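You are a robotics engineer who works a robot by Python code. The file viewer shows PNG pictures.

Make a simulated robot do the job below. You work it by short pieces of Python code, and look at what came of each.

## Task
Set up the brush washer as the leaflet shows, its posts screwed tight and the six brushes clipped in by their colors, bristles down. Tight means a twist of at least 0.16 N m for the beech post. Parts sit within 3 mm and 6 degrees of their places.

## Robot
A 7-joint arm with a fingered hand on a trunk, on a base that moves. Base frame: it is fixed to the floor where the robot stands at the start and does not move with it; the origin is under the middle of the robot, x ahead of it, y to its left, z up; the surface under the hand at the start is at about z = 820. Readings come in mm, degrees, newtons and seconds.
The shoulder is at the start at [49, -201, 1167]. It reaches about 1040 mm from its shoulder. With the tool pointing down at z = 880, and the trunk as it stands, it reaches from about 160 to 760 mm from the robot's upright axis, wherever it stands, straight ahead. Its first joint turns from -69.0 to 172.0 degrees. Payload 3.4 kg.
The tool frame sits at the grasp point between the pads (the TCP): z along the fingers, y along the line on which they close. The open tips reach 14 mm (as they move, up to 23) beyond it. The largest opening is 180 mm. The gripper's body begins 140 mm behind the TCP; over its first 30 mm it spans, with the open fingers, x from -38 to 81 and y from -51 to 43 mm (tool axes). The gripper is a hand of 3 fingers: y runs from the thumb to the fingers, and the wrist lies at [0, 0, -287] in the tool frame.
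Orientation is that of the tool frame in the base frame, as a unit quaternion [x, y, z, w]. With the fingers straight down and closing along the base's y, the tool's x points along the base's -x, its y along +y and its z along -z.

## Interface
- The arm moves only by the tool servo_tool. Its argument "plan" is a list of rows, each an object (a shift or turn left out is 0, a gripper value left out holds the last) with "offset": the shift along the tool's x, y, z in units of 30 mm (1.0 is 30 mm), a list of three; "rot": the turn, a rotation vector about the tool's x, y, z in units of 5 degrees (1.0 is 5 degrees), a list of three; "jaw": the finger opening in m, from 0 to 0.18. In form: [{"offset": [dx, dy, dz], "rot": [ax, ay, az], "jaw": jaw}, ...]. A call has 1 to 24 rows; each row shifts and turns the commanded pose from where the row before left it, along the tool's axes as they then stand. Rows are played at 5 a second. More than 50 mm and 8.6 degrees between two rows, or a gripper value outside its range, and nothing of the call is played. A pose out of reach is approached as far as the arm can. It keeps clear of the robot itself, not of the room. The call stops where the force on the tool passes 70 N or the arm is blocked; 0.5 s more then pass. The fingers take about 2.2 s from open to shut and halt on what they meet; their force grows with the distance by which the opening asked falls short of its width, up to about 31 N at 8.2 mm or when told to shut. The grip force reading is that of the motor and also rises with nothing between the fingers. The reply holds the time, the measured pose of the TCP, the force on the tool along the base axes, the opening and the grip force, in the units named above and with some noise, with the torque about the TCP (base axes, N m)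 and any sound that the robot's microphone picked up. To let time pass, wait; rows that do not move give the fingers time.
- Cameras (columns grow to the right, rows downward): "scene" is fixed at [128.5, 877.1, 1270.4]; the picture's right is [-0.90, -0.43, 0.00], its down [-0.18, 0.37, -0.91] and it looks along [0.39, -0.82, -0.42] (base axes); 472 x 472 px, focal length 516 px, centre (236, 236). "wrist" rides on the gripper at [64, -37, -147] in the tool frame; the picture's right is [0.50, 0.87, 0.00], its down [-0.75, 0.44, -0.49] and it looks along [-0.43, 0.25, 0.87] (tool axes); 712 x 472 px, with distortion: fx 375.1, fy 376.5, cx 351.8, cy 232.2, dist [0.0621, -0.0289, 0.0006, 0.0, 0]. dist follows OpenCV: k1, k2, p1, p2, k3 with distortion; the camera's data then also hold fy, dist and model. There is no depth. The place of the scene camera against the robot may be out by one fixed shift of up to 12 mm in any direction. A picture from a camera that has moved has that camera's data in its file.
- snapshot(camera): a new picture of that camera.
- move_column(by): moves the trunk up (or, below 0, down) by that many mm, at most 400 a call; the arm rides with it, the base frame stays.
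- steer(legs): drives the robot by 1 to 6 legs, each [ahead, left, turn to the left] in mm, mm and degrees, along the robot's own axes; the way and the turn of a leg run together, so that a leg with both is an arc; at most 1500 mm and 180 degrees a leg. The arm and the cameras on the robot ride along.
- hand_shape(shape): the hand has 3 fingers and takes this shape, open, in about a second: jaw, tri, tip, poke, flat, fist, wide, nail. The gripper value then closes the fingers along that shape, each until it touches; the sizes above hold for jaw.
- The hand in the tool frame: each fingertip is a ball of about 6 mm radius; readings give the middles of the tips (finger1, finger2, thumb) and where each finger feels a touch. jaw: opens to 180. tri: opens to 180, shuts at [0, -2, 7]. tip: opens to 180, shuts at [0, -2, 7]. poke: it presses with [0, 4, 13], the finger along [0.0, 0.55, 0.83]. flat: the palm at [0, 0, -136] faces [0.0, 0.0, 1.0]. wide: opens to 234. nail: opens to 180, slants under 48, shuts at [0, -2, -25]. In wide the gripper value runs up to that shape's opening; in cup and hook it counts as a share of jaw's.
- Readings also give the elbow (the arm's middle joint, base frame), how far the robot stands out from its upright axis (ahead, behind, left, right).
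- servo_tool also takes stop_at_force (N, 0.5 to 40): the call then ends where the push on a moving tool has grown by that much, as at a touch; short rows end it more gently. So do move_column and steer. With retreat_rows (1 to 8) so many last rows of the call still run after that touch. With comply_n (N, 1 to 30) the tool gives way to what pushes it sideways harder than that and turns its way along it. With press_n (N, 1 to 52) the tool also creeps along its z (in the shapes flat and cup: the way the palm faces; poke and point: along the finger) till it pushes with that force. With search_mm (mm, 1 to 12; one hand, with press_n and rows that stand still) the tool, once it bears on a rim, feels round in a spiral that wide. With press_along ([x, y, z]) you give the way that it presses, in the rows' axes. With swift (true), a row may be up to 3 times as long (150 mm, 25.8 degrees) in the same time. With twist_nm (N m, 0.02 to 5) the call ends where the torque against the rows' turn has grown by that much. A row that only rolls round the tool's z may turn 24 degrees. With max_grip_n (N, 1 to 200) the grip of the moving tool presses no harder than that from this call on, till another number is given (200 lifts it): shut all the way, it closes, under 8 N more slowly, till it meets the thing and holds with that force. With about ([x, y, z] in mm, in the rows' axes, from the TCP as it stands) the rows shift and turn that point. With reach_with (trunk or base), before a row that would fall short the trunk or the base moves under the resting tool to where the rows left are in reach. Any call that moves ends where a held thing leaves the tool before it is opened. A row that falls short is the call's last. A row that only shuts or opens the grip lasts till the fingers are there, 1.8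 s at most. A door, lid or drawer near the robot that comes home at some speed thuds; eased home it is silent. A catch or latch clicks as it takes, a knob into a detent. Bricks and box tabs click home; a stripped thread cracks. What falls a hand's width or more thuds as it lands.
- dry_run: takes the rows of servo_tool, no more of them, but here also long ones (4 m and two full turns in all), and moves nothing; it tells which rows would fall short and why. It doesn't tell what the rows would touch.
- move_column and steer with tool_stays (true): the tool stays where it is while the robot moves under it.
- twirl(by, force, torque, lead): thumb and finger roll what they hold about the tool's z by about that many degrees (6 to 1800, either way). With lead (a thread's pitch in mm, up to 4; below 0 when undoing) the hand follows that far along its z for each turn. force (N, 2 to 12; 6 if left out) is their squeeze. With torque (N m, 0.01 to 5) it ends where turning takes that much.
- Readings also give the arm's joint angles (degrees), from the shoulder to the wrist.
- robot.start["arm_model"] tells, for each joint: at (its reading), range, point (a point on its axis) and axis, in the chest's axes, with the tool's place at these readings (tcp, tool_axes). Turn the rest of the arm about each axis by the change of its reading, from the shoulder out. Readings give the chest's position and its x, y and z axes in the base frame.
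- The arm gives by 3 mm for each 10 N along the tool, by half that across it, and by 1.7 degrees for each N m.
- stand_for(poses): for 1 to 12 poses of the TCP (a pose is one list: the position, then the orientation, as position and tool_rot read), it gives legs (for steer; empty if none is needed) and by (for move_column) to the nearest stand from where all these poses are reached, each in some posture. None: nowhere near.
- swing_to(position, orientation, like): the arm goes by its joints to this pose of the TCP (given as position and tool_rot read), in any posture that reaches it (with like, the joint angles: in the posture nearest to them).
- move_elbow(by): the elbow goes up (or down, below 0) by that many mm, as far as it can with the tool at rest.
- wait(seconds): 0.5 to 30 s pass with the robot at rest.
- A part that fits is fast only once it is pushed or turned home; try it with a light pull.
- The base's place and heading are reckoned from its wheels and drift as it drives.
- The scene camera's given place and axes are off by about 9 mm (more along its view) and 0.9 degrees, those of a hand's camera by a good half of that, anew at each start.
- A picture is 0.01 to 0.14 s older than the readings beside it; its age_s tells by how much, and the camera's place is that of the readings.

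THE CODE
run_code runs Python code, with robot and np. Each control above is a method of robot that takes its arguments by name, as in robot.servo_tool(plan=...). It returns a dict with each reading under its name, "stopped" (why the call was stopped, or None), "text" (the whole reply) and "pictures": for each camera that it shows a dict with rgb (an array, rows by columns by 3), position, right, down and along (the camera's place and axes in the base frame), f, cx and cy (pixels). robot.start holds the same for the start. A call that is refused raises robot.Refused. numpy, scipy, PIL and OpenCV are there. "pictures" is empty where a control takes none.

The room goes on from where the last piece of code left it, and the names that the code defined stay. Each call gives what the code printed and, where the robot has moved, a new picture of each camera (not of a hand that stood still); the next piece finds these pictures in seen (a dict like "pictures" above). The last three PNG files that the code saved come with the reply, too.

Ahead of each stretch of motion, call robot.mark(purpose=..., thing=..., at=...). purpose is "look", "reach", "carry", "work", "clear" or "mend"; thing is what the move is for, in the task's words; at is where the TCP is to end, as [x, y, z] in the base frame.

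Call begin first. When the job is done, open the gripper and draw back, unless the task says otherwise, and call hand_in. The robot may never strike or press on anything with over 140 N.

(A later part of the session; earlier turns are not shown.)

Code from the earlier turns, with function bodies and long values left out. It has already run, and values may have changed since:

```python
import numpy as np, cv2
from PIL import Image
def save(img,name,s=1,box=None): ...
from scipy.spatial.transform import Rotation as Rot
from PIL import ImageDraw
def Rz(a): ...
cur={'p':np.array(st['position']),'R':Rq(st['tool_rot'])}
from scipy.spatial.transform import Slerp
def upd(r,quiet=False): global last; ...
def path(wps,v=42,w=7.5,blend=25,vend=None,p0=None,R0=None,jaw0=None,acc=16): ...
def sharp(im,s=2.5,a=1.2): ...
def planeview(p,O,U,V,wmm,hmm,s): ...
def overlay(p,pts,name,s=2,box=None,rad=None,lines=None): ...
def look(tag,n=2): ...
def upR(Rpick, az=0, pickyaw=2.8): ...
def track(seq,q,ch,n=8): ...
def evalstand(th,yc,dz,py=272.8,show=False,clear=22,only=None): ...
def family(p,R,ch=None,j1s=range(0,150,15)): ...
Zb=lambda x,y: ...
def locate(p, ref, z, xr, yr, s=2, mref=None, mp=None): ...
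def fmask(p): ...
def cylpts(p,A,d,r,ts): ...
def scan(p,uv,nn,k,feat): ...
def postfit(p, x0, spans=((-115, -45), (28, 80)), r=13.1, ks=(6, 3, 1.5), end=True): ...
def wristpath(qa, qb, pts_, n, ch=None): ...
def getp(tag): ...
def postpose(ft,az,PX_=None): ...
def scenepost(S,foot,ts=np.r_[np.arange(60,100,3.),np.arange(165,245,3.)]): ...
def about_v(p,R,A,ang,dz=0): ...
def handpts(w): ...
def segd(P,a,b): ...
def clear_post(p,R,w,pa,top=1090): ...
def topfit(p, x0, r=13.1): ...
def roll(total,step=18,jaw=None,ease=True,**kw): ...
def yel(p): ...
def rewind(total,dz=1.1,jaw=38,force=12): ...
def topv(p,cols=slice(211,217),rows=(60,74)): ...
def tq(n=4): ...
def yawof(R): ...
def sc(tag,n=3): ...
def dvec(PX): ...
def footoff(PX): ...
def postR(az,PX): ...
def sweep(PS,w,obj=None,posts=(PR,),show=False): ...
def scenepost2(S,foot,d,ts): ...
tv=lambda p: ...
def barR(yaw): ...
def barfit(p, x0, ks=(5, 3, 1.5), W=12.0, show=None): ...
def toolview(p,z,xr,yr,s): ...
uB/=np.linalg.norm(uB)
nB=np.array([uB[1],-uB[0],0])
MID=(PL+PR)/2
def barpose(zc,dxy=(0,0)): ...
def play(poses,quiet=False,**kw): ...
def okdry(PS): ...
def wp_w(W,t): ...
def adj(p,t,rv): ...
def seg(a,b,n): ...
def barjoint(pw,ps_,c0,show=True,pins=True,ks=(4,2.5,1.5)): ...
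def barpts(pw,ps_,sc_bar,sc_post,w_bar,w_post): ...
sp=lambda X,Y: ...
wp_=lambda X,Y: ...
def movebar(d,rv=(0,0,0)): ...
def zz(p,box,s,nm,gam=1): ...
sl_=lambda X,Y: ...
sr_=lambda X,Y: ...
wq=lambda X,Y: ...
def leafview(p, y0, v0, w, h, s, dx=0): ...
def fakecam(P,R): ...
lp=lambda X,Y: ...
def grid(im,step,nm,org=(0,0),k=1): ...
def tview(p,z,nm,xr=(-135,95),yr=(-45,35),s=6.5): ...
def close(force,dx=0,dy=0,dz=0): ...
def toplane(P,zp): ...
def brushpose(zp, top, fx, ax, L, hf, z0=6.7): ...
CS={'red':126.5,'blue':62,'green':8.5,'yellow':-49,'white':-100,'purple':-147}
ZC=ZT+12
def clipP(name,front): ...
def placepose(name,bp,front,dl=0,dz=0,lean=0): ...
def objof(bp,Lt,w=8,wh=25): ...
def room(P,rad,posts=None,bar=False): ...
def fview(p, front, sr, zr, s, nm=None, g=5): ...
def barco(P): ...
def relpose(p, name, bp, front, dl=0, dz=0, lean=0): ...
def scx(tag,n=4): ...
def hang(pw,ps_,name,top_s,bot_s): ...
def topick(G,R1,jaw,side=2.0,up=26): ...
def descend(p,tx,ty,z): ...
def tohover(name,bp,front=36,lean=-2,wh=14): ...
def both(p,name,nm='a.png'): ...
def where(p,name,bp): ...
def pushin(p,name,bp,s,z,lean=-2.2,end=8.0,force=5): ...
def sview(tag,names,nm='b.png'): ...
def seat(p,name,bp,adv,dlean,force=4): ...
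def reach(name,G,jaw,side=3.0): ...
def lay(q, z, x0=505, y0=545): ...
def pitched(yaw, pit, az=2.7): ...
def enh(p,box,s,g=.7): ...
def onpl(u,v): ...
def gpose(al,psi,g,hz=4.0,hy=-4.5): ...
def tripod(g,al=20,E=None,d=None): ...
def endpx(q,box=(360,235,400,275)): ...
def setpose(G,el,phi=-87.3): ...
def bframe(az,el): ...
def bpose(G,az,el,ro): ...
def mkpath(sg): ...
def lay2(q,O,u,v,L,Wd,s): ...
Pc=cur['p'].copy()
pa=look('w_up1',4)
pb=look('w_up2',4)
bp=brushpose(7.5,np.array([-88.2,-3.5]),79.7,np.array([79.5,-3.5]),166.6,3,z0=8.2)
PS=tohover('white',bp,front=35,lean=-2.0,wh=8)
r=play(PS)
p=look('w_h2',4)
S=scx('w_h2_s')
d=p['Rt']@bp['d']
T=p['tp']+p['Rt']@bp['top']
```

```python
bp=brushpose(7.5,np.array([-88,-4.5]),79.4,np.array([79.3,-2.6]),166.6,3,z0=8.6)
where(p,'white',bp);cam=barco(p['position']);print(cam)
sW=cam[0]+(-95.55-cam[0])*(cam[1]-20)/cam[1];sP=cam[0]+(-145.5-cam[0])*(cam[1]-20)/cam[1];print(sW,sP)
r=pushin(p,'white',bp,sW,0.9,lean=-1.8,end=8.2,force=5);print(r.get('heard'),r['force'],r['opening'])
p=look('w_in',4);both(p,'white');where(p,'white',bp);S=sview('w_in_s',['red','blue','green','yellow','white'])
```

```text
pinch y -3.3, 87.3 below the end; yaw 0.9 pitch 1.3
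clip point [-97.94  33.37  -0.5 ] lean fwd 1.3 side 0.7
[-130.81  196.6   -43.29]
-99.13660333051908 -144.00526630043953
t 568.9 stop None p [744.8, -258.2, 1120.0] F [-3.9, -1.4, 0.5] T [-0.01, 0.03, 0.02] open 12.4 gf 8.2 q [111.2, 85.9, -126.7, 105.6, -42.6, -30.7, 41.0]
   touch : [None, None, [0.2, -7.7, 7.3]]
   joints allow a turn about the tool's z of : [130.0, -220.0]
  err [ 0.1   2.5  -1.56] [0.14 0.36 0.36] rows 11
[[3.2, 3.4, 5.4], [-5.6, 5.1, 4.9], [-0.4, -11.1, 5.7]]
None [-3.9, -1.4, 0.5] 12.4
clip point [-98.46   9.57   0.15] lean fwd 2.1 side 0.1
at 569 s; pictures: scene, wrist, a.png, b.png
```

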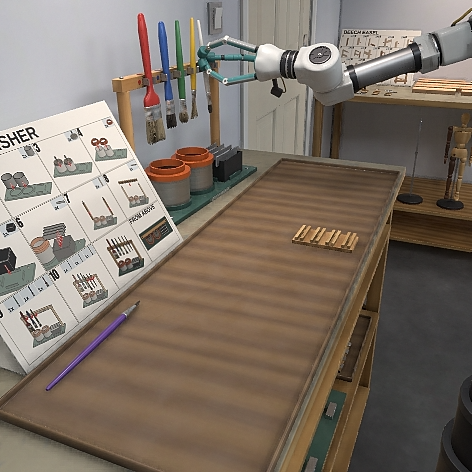

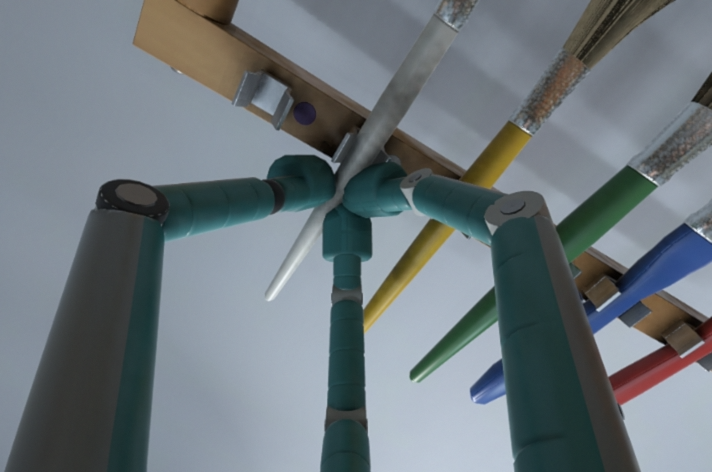

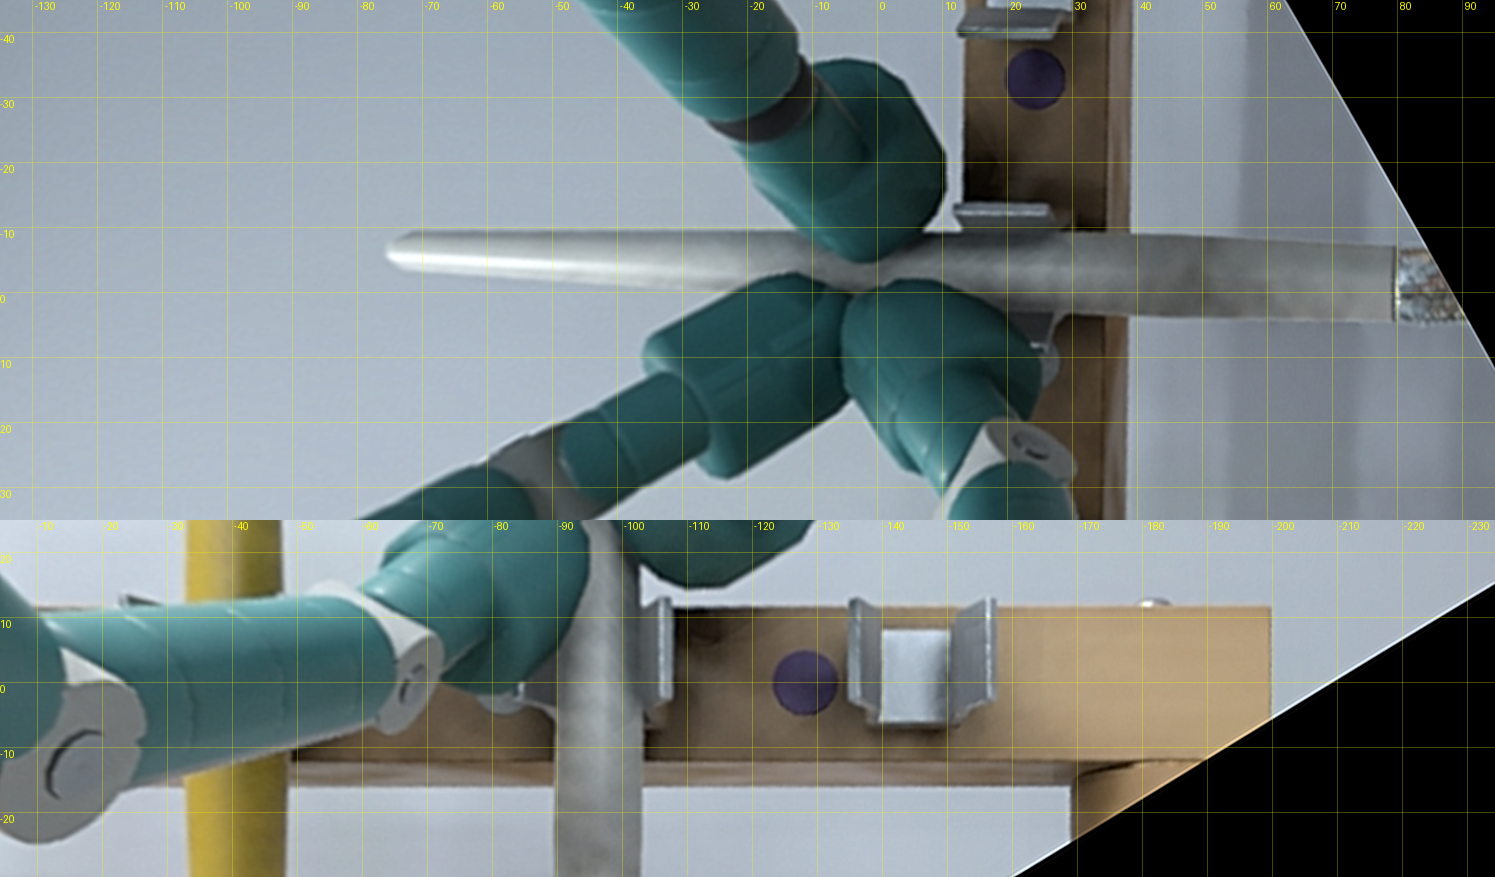

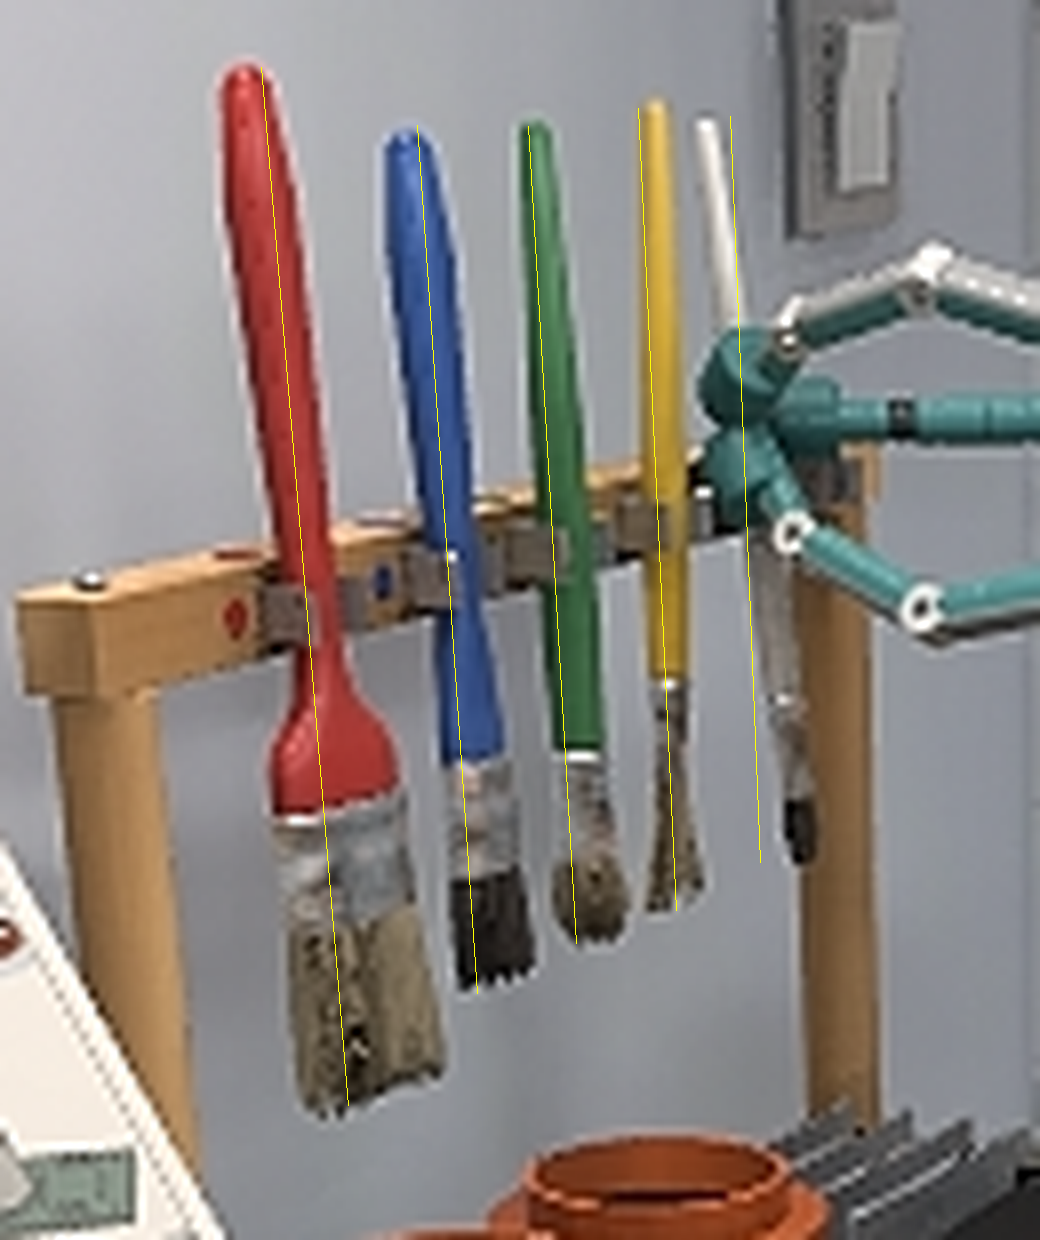

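```python
print([k for k in r if k not in('pictures','text')])
bp=brushpose(7.5,np.array([-75.6,-5.9]),79.7,np.array([79.6,-1.2]),166.6,3,z0=7.5)
where(p,'white',bp)
r=play([(cur['p'],cur['R'],0),(cur['p'],cur['R']),(cur['p'],cur['R'])],max_grip_n=16);print(r['fingertips'],r['force'],r['opening'])
p=look('w_in2',4);both(p,'white')
```

```text
['stopped', 'time_s', 'position', 'tool_rot', 'force', 'wrist_torque', 'opening', 'gripper_force', 'shape', 'fingertips', 'touch', 'joint angles', 'elbow', "joints allow a turn about the tool's z of", 'trunk travel left (down, up)', 'robot x, y, heading', 'stands out', 'chest position', 'chest axes']
pinch y -3.6, 87.1 below the end; yaw 0.1 pitch -8.1
clip point [-99.07  14.09   0.13] lean fwd -7.3 side -0.7
t 570.1 stop None p [745.3, -258.1, 1120.2] F [-3.8, 0.3, 1.4] T [0.0, 0.08, 0.02] open 11.8 gf 6.3 q [111.2, 85.9, -126.6, 105.5, -42.5, -30.7, 41.0]
   mean force : [-4.3, -0.66, 1.04]
   touch : [[6.1, 3.8, 3.8], None, [-0.6, -8.6, 7.3]]
   joints allow a turn about the tool's z of : [130.0, -220.0]
  err [ 0.6   2.6  -1.36] [0.14 0.36 0.52] rows 3
[[2.3, 5.4, 4.8], [-7.0, 4.5, 6.4], [-0.4, -11.9, 5.7]] [-3.8, 0.3, 1.4] 11.8
at 570 s; pictures: scene, wrist, a.png
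```

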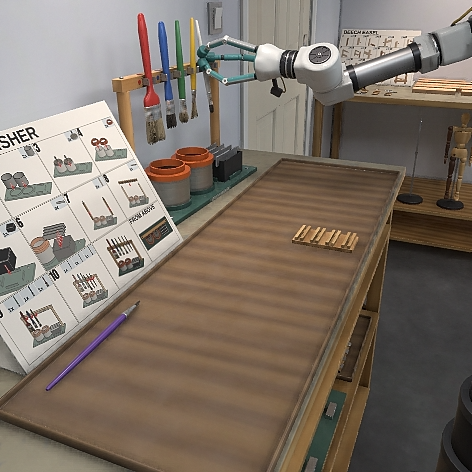

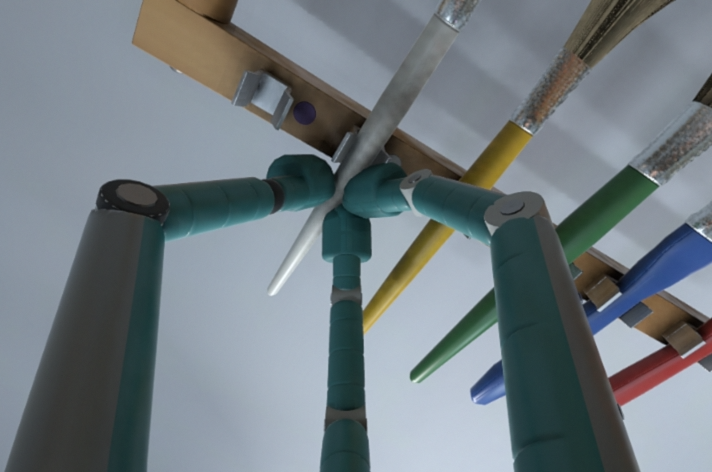

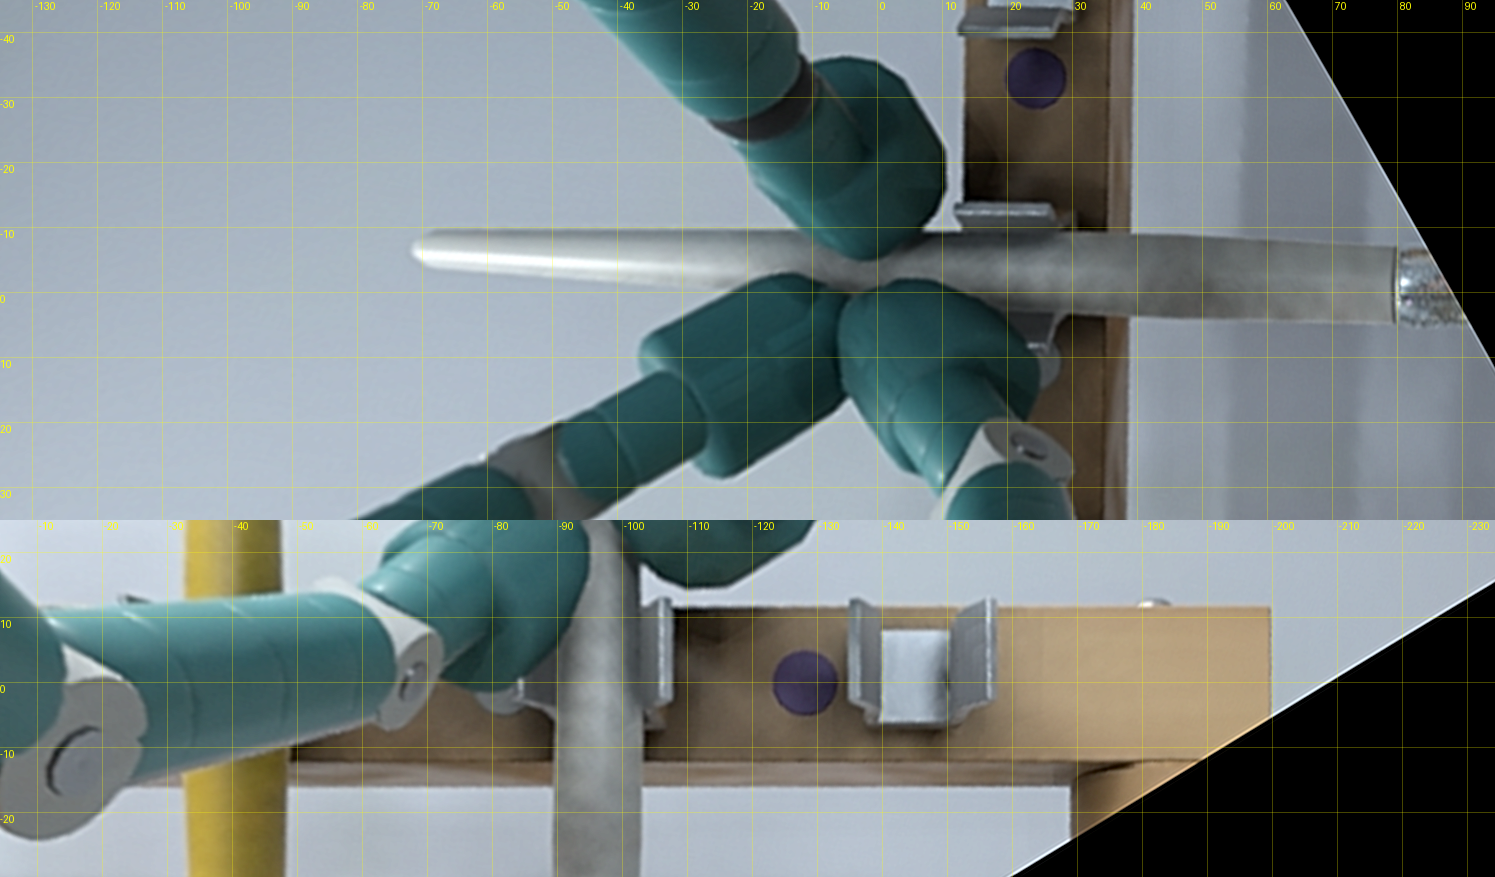

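```python
r=upd(robot.wait(seconds=1.0));print(r['fingertips'],r['force'],r['opening'])
p=look('w_in3',4);both(p,'white');S=sview('w_in3_s',['red','blue','green','yellow','white'])
```

```text
t 571.1 stop None p [746.6, -259.7, 1121.0] F [-1.8, -0.5, 0.7] T [-0.01, 0.04, -0.01] open 11.5 gf 14.9 q [111.1, 85.7, -126.7, 105.4, -42.7, -30.8, 41.2]
   mean force : [-2.71, -0.47, 0.92]
   touch : [None, None, [0.3, -7.3, 7.7]]
[[2.3, 5.4, 4.8], [-7.0, 5.6, 5.0], [-0.6, -9.7, 6.0]] [-1.8, -0.5, 0.7] 11.5
at 571 s; pictures: scene, wrist, a.png, b.png
```

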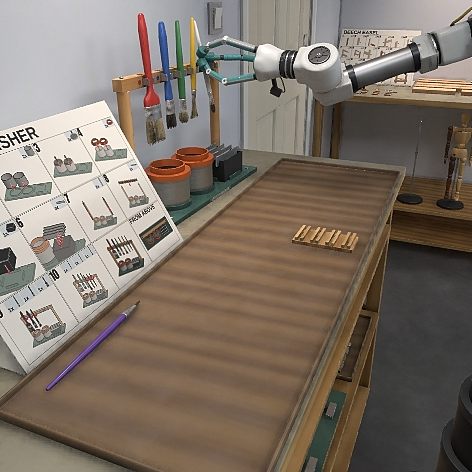

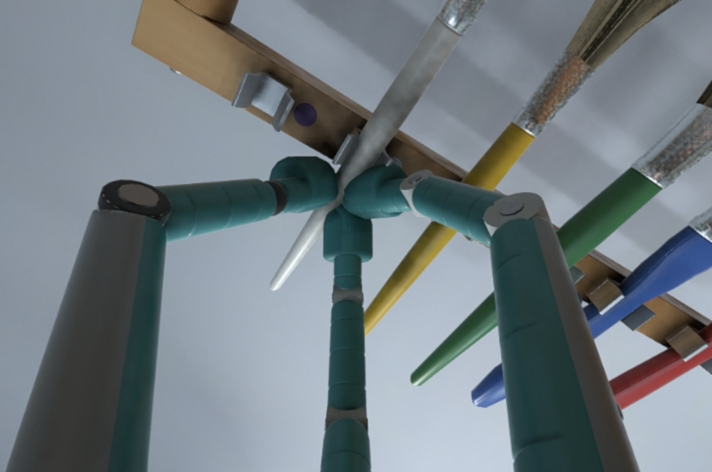

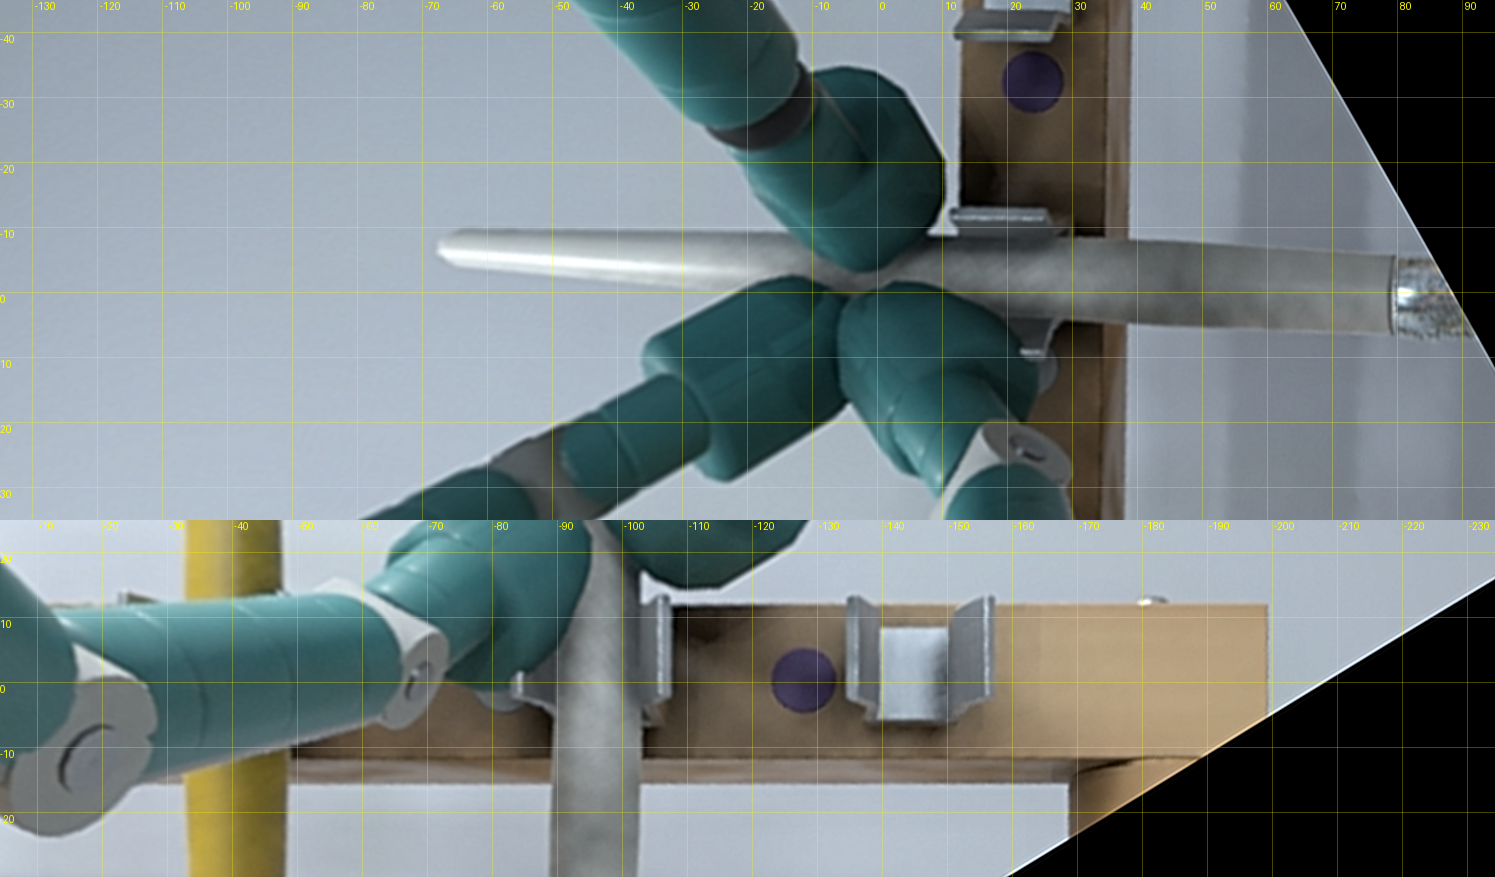

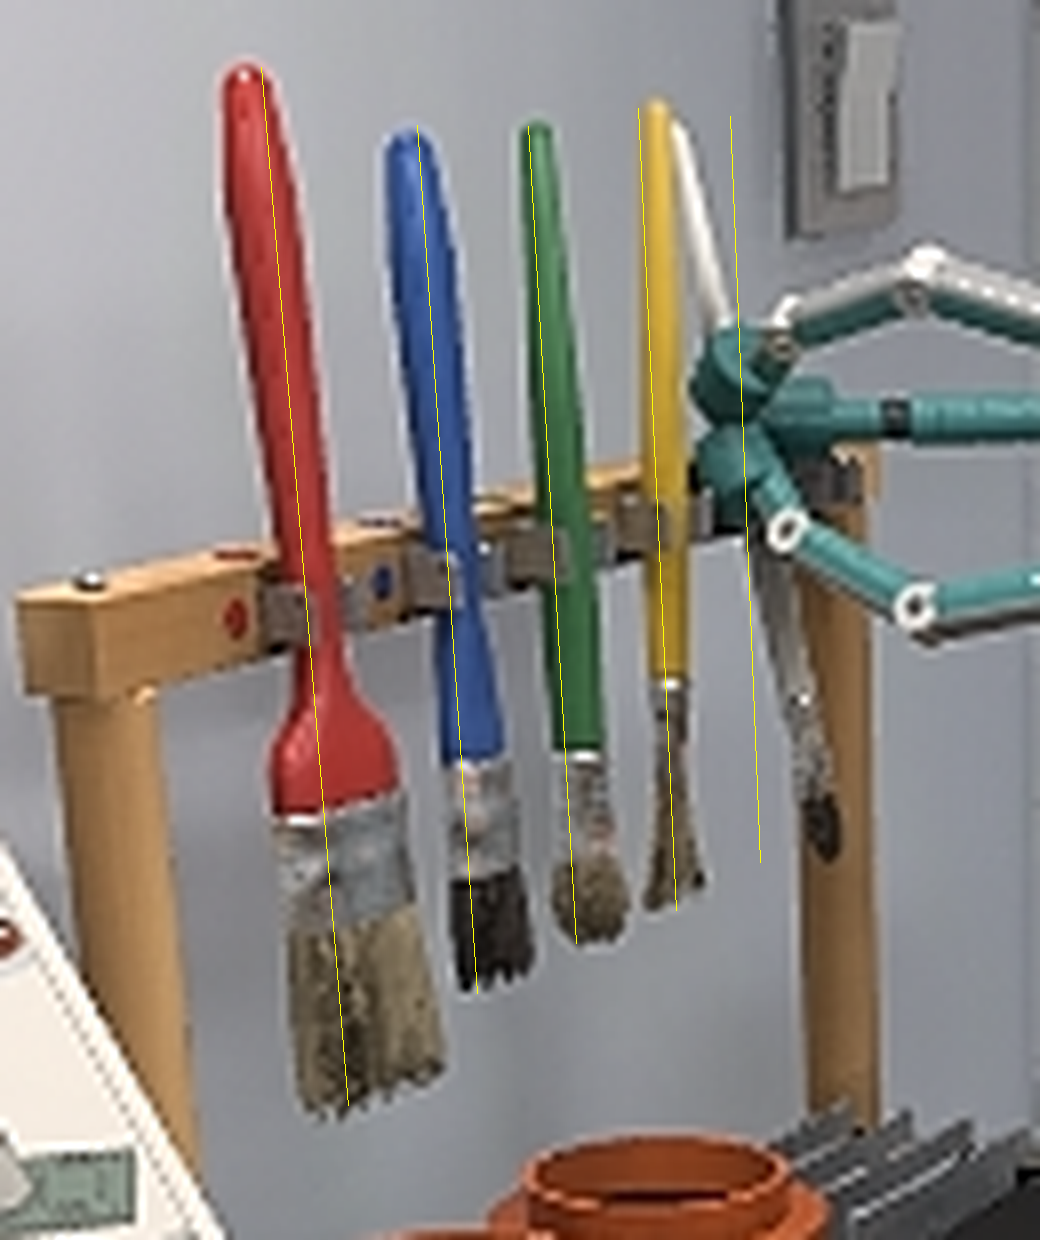

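```python
def turnin(p,C,dlean,adv=0,n=7,force=6,**kw):
    C=C+cur['p']-p['tp'];P0=cur['p'].copy();R0=cur['R'].copy();ps=[]
    for f in np.sin(np.linspace(0,1,n+1)[1:]*np.pi/2):
        M=Rot.from_rotvec(uB*dlean*f,degrees=True).as_matrix();ps.append((C+M@(P0-C)+nB*adv*f,M@R0))
    assert okdry(ps)
    r=play(ps,stop_at_force=force,**kw);print(r['fingertips'],r['force'],r.get('heard'));return r
print(p['Rt'][:,2],barco(p['tp']))
robot.mark(purpose='work',thing='white brush',at=list(map(float,cur['p']-nB*3)))
r=turnin(p,clipP('white',9.3)+[0,0,5],-9.5,max_grip_n=8)
p=look('w_in4',4);both(p,'white');S=sview('w_in4_s',['red','blue','green','yellow','white'])
```

```text
[ 1.   -0.02  0.02] [-95.36  16.26  21.37]
t 572.9 stop None p [744.7, -258.8, 1118.4] F [-1.4, -0.3, 3.1] T [-0.03, -0.03, -0.03] open 9.4 gf 8.1 q [105.8, 83.6, -125.6, 101.2, -59.4, -40.3, 57.2]
   touch : [[2.3, 2.7, 8.2], None, [1.9, -6.1, 10.7]]
   joints allow a turn about the tool's z of : [110.0, -230.0]
  err [ 2.6   1.84 -1.79] [-0.06  0.53  0.18] rows 7
[[5.0, 5.1, 6.6], [-5.1, 3.2, 5.0], [-0.7, -8.1, 5.1]] [-1.4, -0.3, 3.1] None
at 573 s; pictures: scene, wrist, a.png, b.png
```

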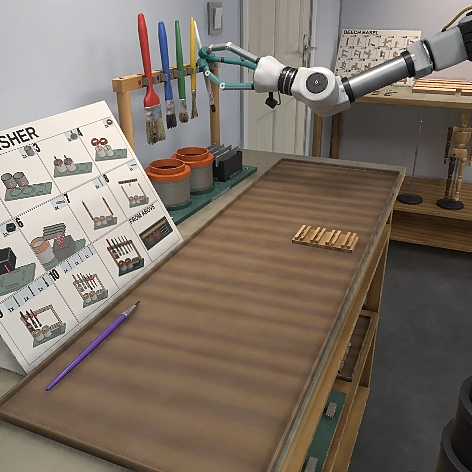

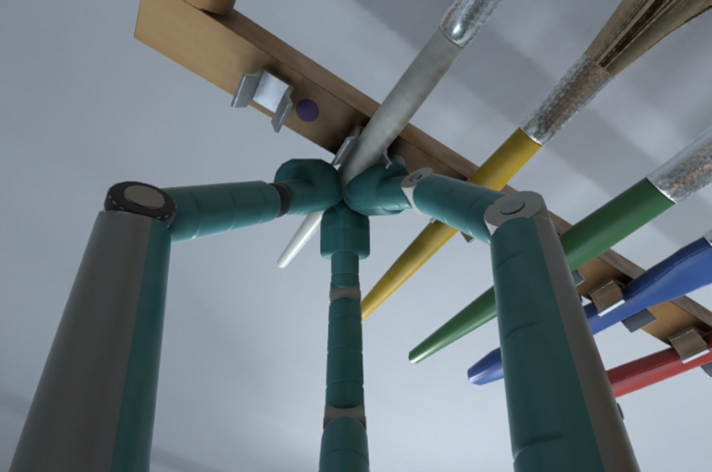

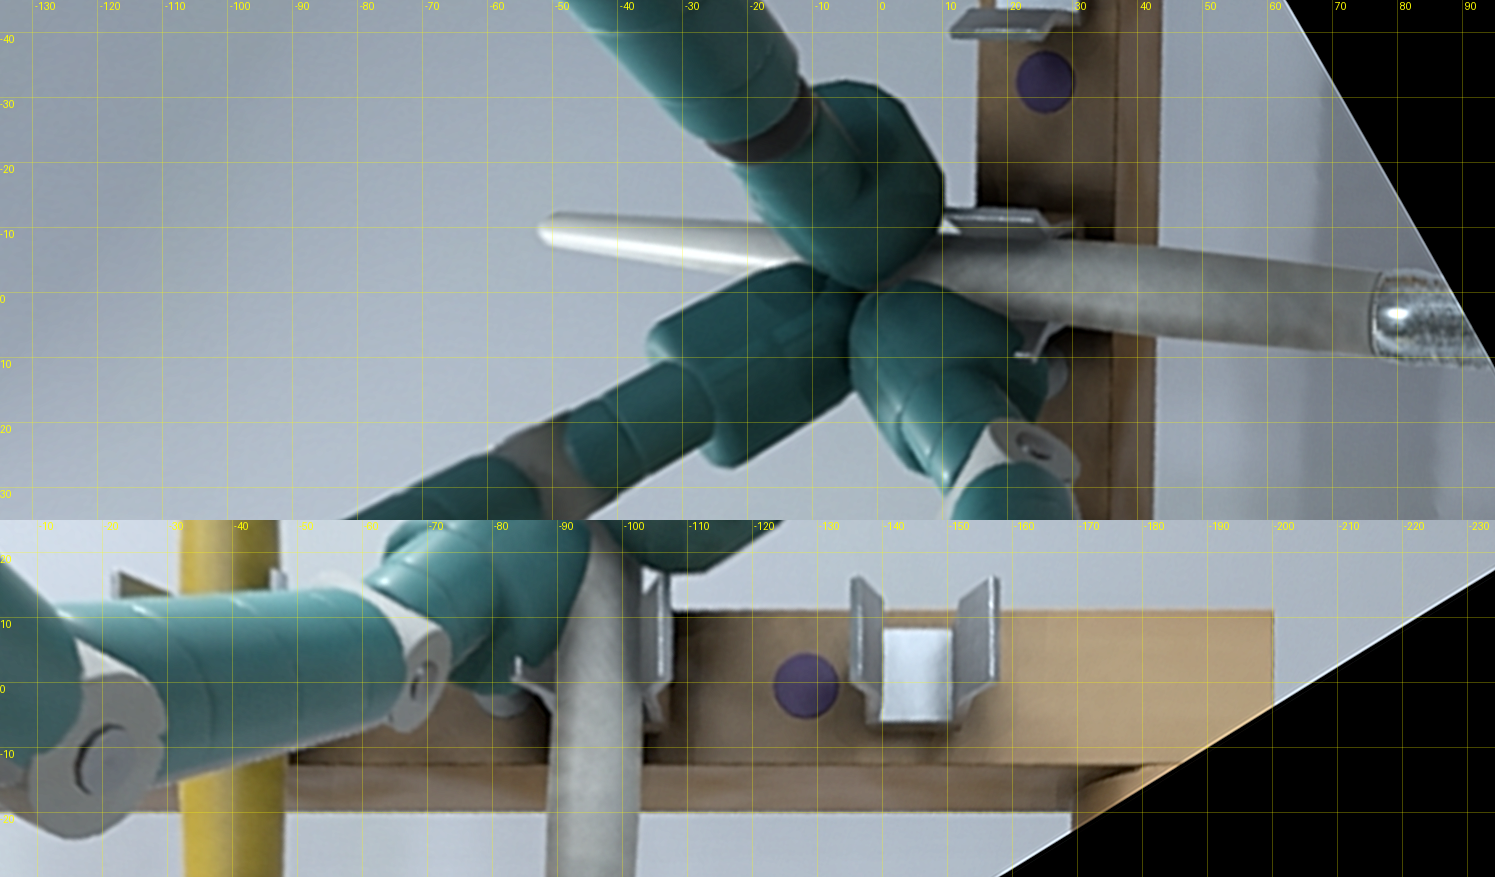

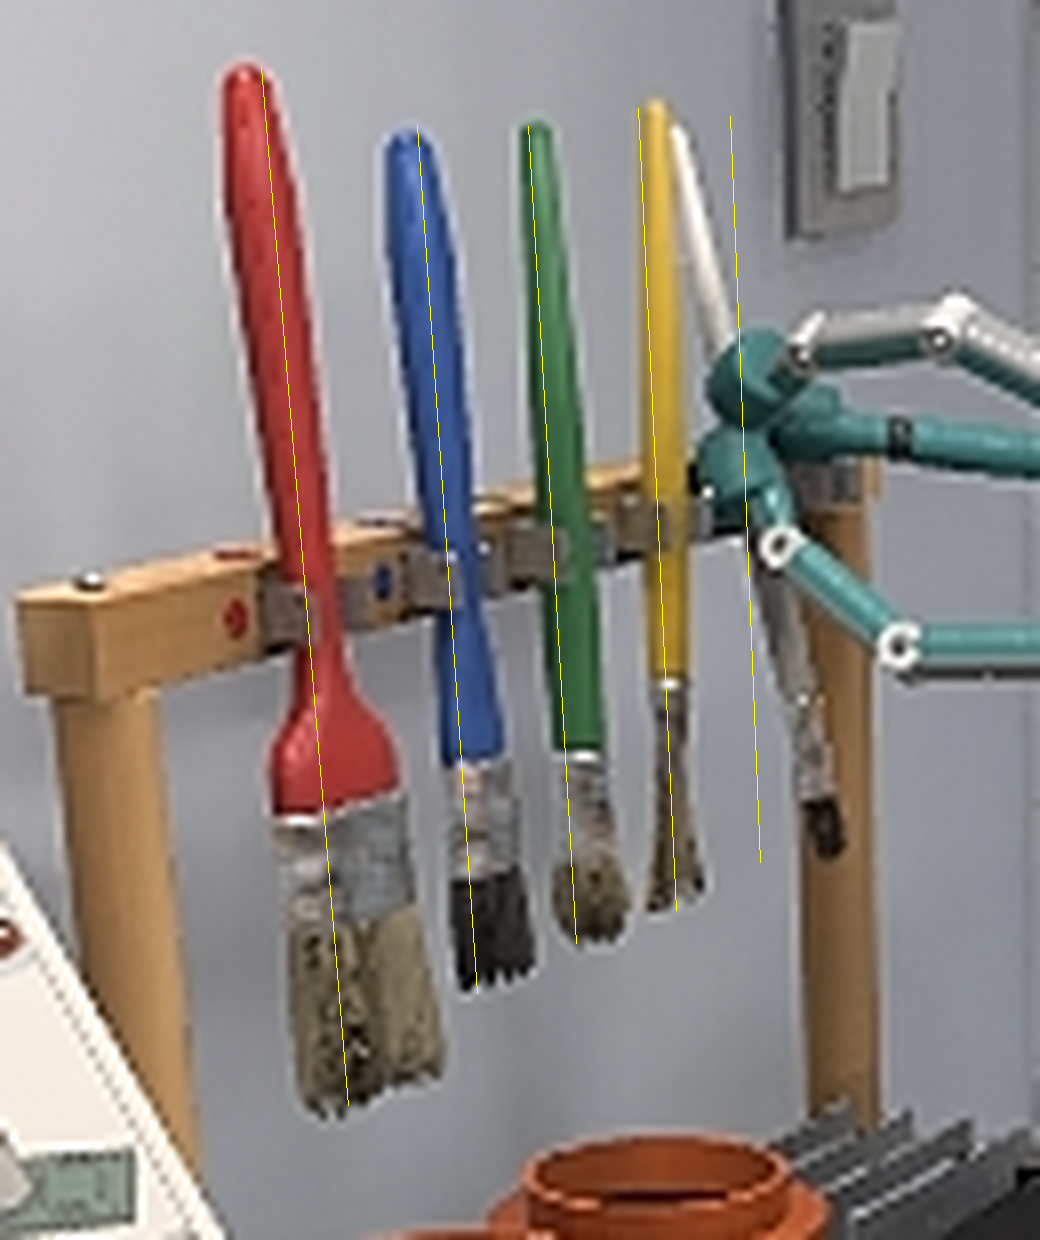

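```python
robot.mark(purpose='mend',thing='white brush',at=list(map(float,cur['p']-nB*4)))
Pc=cur['p'].copy()
r=play([(Pc-nB*1.0+[0,0,1.5],cur['R'],34),(Pc-nB*2+[0,0,2.5],cur['R']),(Pc-nB*2.5+[0,0,3],cur['R']),(Pc-nB*2.5+[0,0,3],cur['R'])]);print(r['fingertips'],r.get('heard'),r.get('touch'))
p=look('w_rel',6);both(p,'white');S=sview('w_rel_s',['red','blue','green','yellow','white'])
# clip profile seen on the plane of the clips' lower edge
O=np.r_[MID,ZC]+uB*(-75)-nB*(12-4)+[0,0,-7.2];v=np.array(planeview(p,O,-uB,-nB,90,32,14));I=Image.fromarray(np.clip(sharp(v*1.5,6,.8),0,255).astype(np.uint8));D=ImageDraw.Draw(I,'RGBA')
for f in range(0,28,5): D.line([0,(f+4)*14,I.width,(f+4)*14],fill=(255,255,0,80));D.text((0,(f+4)*14),str(f),fill=(255,255,0))
for s_ in range(-80,-165,-10): D.line([(-75-s_)*14,0,(-75-s_)*14,I.height],fill=(255,255,0,80));D.text(((-75-s_)*14,0),str(s_),fill=(255,255,0))
I.save('c.png')
```

```text
t 573.9 stop None p [742.1, -258.8, 1123.2] F [-1.0, 0.1, 0.4] T [-0.05, 0.02, 0.02] open 32.4 gf 0.1 q [106.0, 84.2, -125.3, 101.8, -59.1, -39.7, 56.7]
   joints allow a turn about the tool's z of : [110.0, -230.0]
  err [2.5  1.79 0.01] [0.01 0.7  0.43] rows 4
[[21.6, 11.6, 6.9], [-20.5, 11.9, 8.4], [-0.7, -22.7, 8.3]] None None
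at 574 s; pictures: scene, wrist, a.png, b.png, c.png
```

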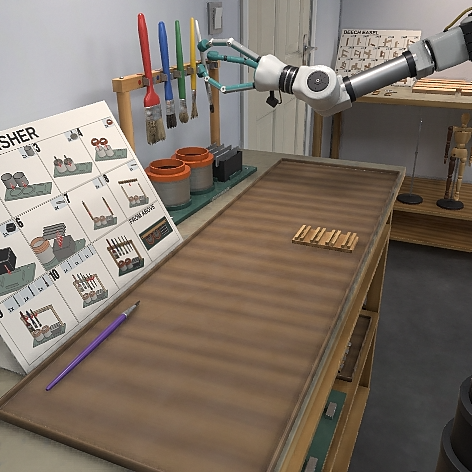

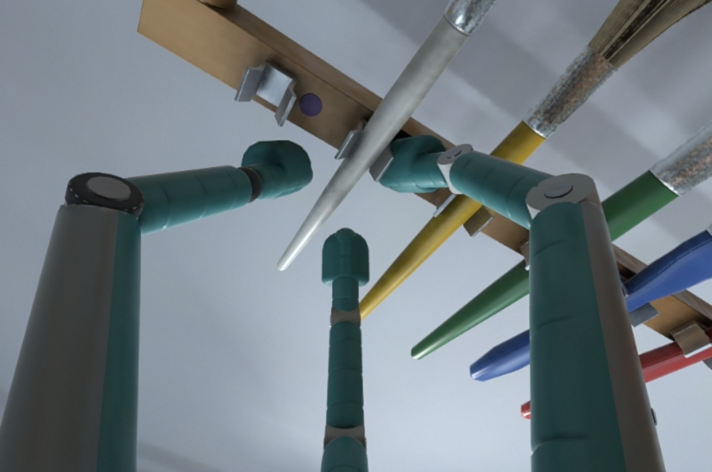

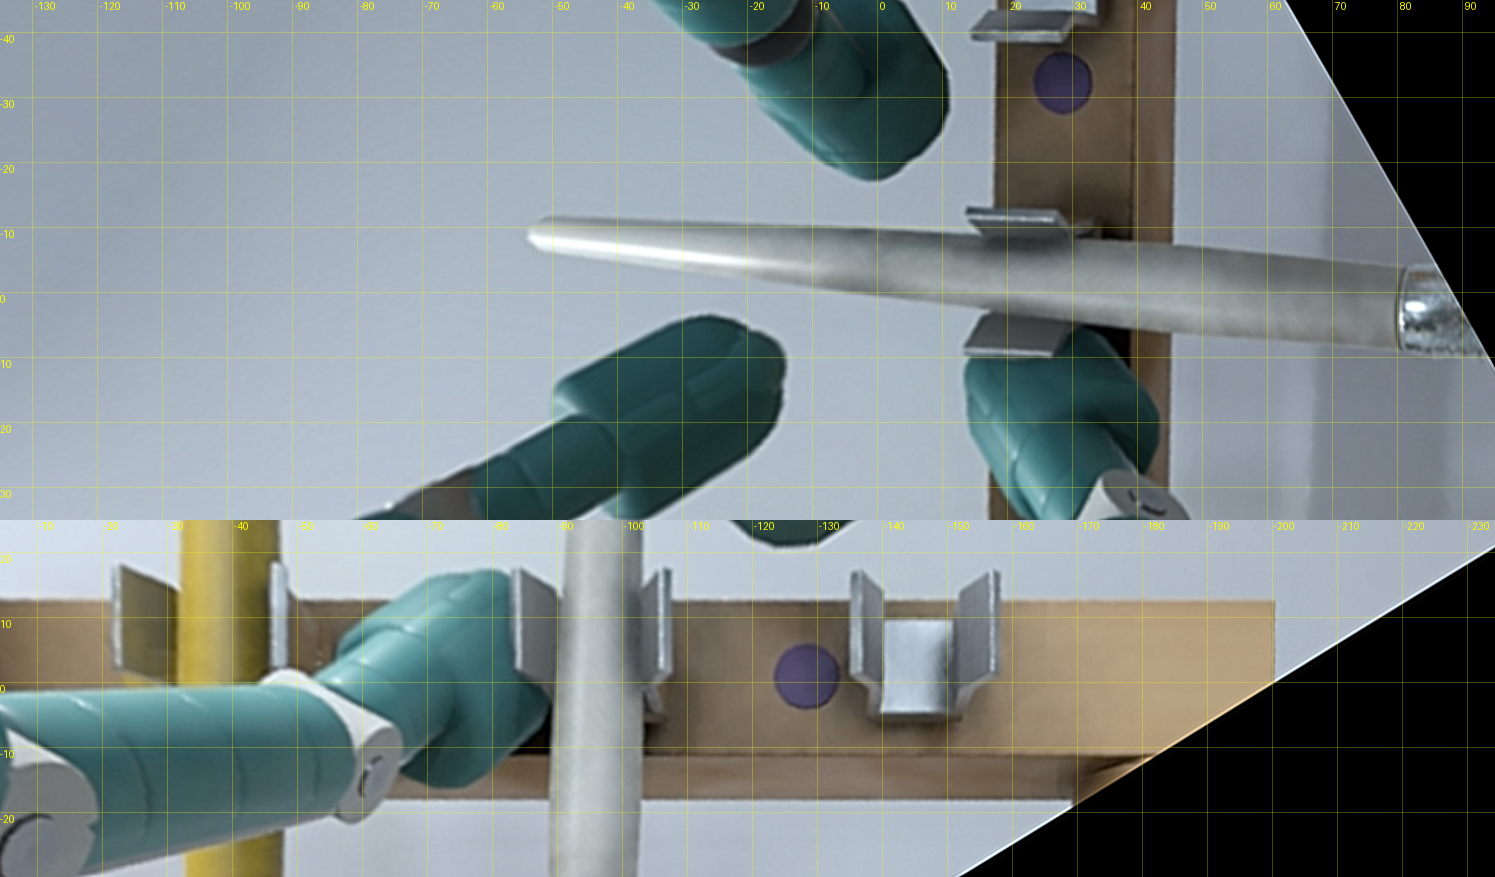

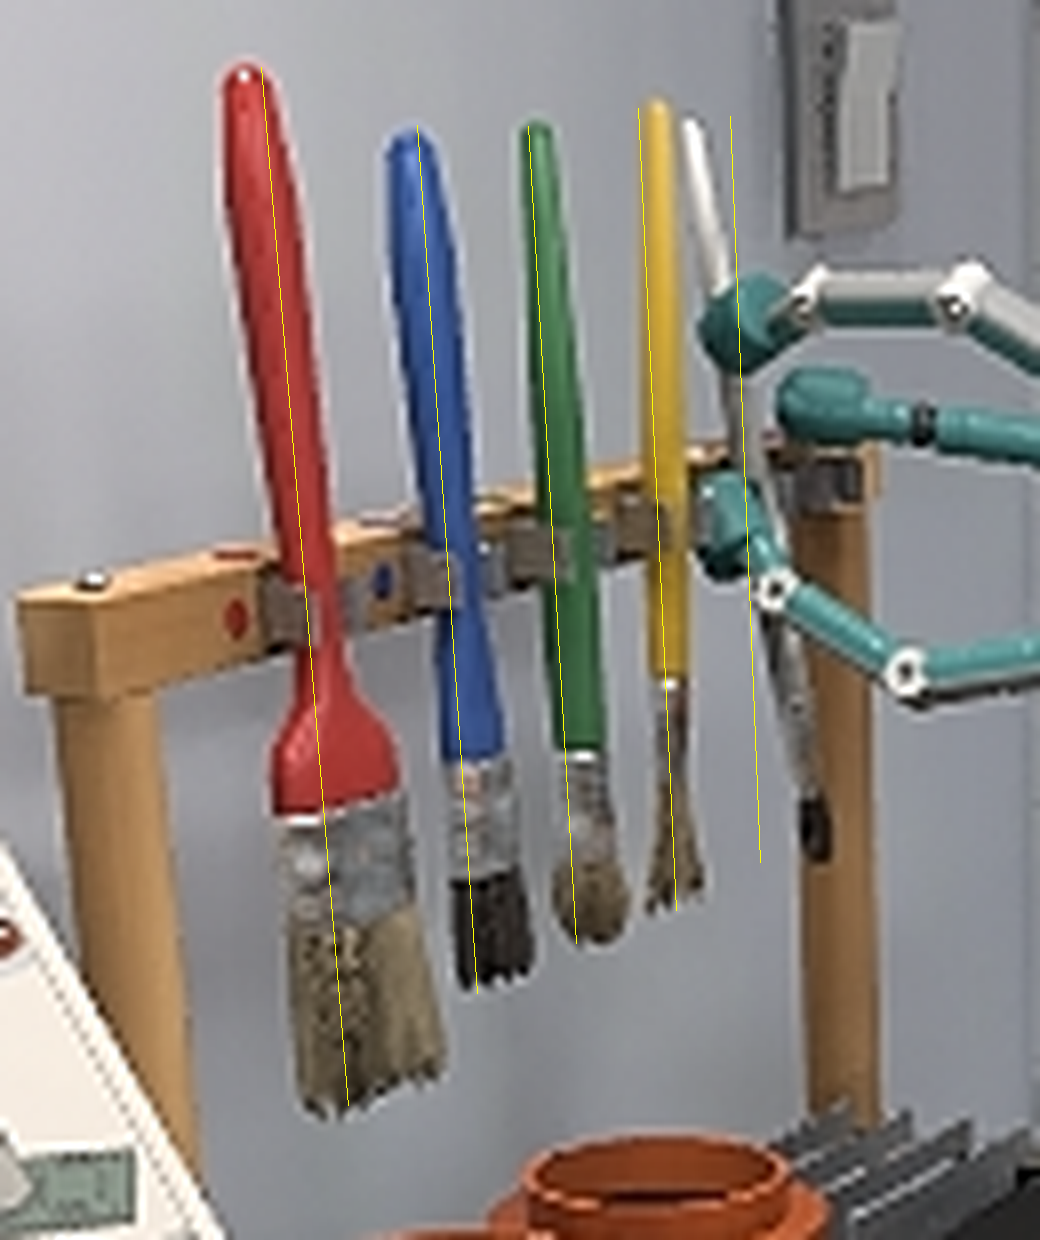

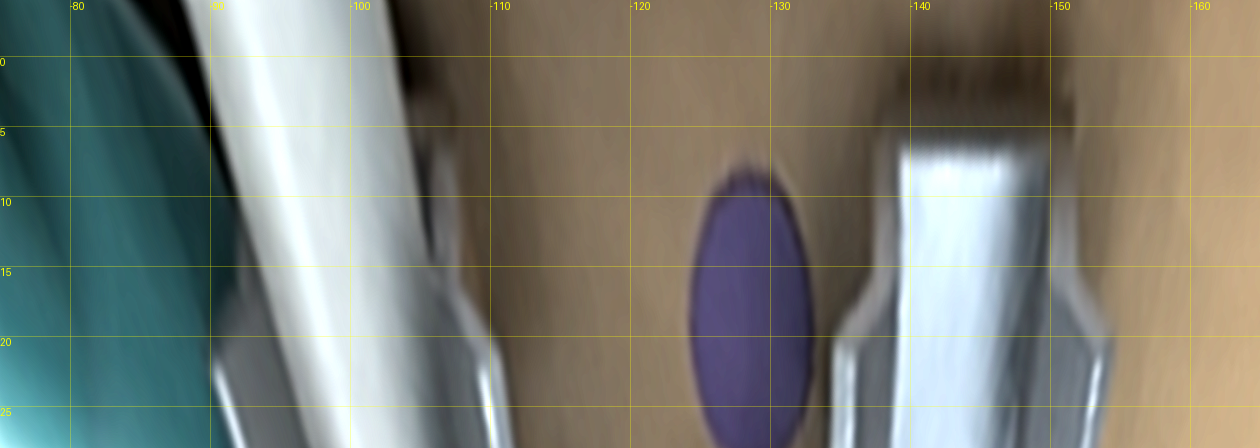

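```python
def presspose(s,front,yaw=-20,dz=0):
    z=Rz(yaw)@nB;x=np.array([0,0,-1.]);R=np.array([x,np.cross(z,x),z]).T
    return np.r_[MID,ZC]+uB*s-nB*(12+front)+[0,0,dz]-R@np.array([0,11.6,7.3]),R
Ph,Rh=presspose(-99.3,34);Pc=cur['p'].copy();sl=Slerp([0,1],Rot.from_matrix([cur['R'],Rh]))
print(barco(Pc),barco(Ph))
wps=[(Pc-nB*3+uB*2.5,cur['R']),(Pc-nB*24+uB*2,sl(.15).as_matrix()),(Ph-nB*6+[0,0,3],sl(.85).as_matrix()),(Ph,Rh)]
PS=path(wps,v=14,w=3.5,blend=6,acc=4,vend=3);print(len(PS))
for x in PS:
    print([barco(x[0]+x[1]@np.array(t)).round().tolist() for t in ([20.5,11.6,7.3],[-20.5,11.6,7.3],[0,-23,7.3])])
Pe,_=presspose(-99.3,20);print('thumb at end',barco(Pe+Rh@[0,-23,7.3]));sweep(PS[3:]+[(Pe,Rh)],34);assert okdry(PS+[(Pe,Rh,None)])
```

```text
[-96.8   24.03  23.79] [-107.7    44.83    0.  ]
10
[[-84.0, 16.0, 5.0], [-83.0, 24.0, 45.0], [-118.0, 20.0, 25.0]]
[[-83.0, 24.0, 5.0], [-83.0, 31.0, 45.0], [-118.0, 29.0, 25.0]]
[[-84.0, 35.0, 4.0], [-83.0, 41.0, 45.0], [-118.0, 40.0, 25.0]]
[[-87.0, 37.0, 0.0], [-86.0, 43.0, 41.0], [-121.0, 44.0, 21.0]]
[[-90.0, 38.0, -5.0], [-90.0, 42.0, 36.0], [-124.0, 46.0, 16.0]]
[[-94.0, 39.0, -10.0], [-93.0, 42.0, 31.0], [-127.0, 48.0, 11.0]]
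[[-97.0, 39.0, -15.0], [-97.0, 41.0, 26.0], [-130.0, 50.0, 6.0]]
[[-99.0, 38.0, -18.0], [-99.0, 39.0, 23.0], [-132.0, 49.0, 2.0]]
[[-99.0, 35.0, -20.0], [-99.0, 36.0, 21.0], [-132.0, 47.0, 1.0]]
[[-99.0, 34.0, -20.0], [-99.0, 34.0, 20.0], [-132.0, 46.0, 0.0]]
thumb at end [-131.81   31.83    0.  ]
{'leaf': 318, 'wall': 129, 'jars': 111, 'post': 49, 'z': 1012, 'bar': 1, 'hung': 24}
at 574 s; pictures: scene, wrist
```

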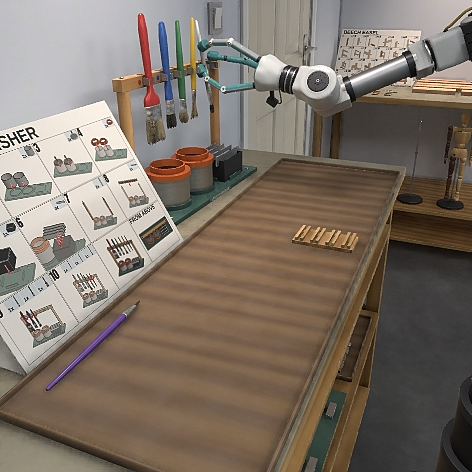

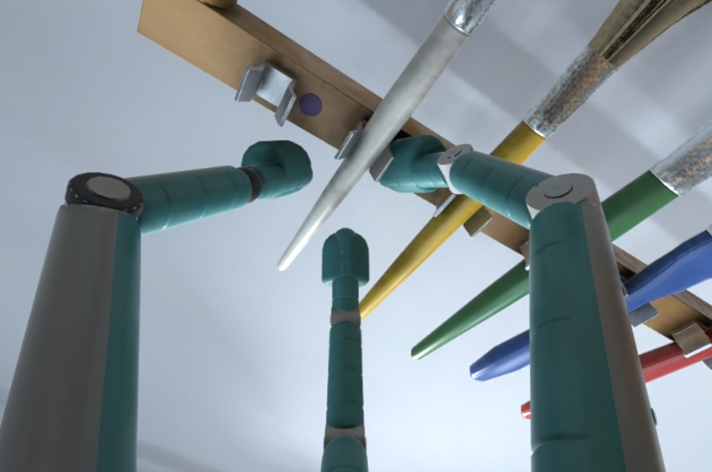

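```python
robot.mark(purpose='mend',thing='white brush',at=list(map(float,Pe)))
r=play(PS);print(r['fingertips'])
p=look('w_pp',6);both(p,'white')
print([barco(p['tp']+p['Rt']@np.array(t)).round(1).tolist() for t in ([20.5,11.6,7.3],[-20.5,11.6,7.3],[0,-23,7.3])],barco(p['position']))
S=sview('w_pp_s',['red','blue','green','yellow','white'])
```

```text
t 576.3 stop None p [720.8, -270.2, 1098.3] F [0.2, -0.6, 0.0] T [-0.01, -0.01, 0.02] open 32.3 gf 0.0 q [104.2, 79.6, -124.8, 117.0, -21.9, -64.5, 25.2]
   joints allow a turn about the tool's z of : [150.0, -200.0]
  err [ 2.22  0.87 -1.1 ] [-0.01  0.41  0.4 ] rows 10
[[21.6, 11.6, 6.9], [-20.5, 11.9, 8.4], [-0.7, -22.7, 8.3]]
[[-98.0, 32.1, -21.9], [-98.0, 31.8, 19.1], [-130.6, 43.6, -1.3]] [-86.78 200.18 -63.79]
at 576 s; pictures: scene, wrist, a.png, b.png
```

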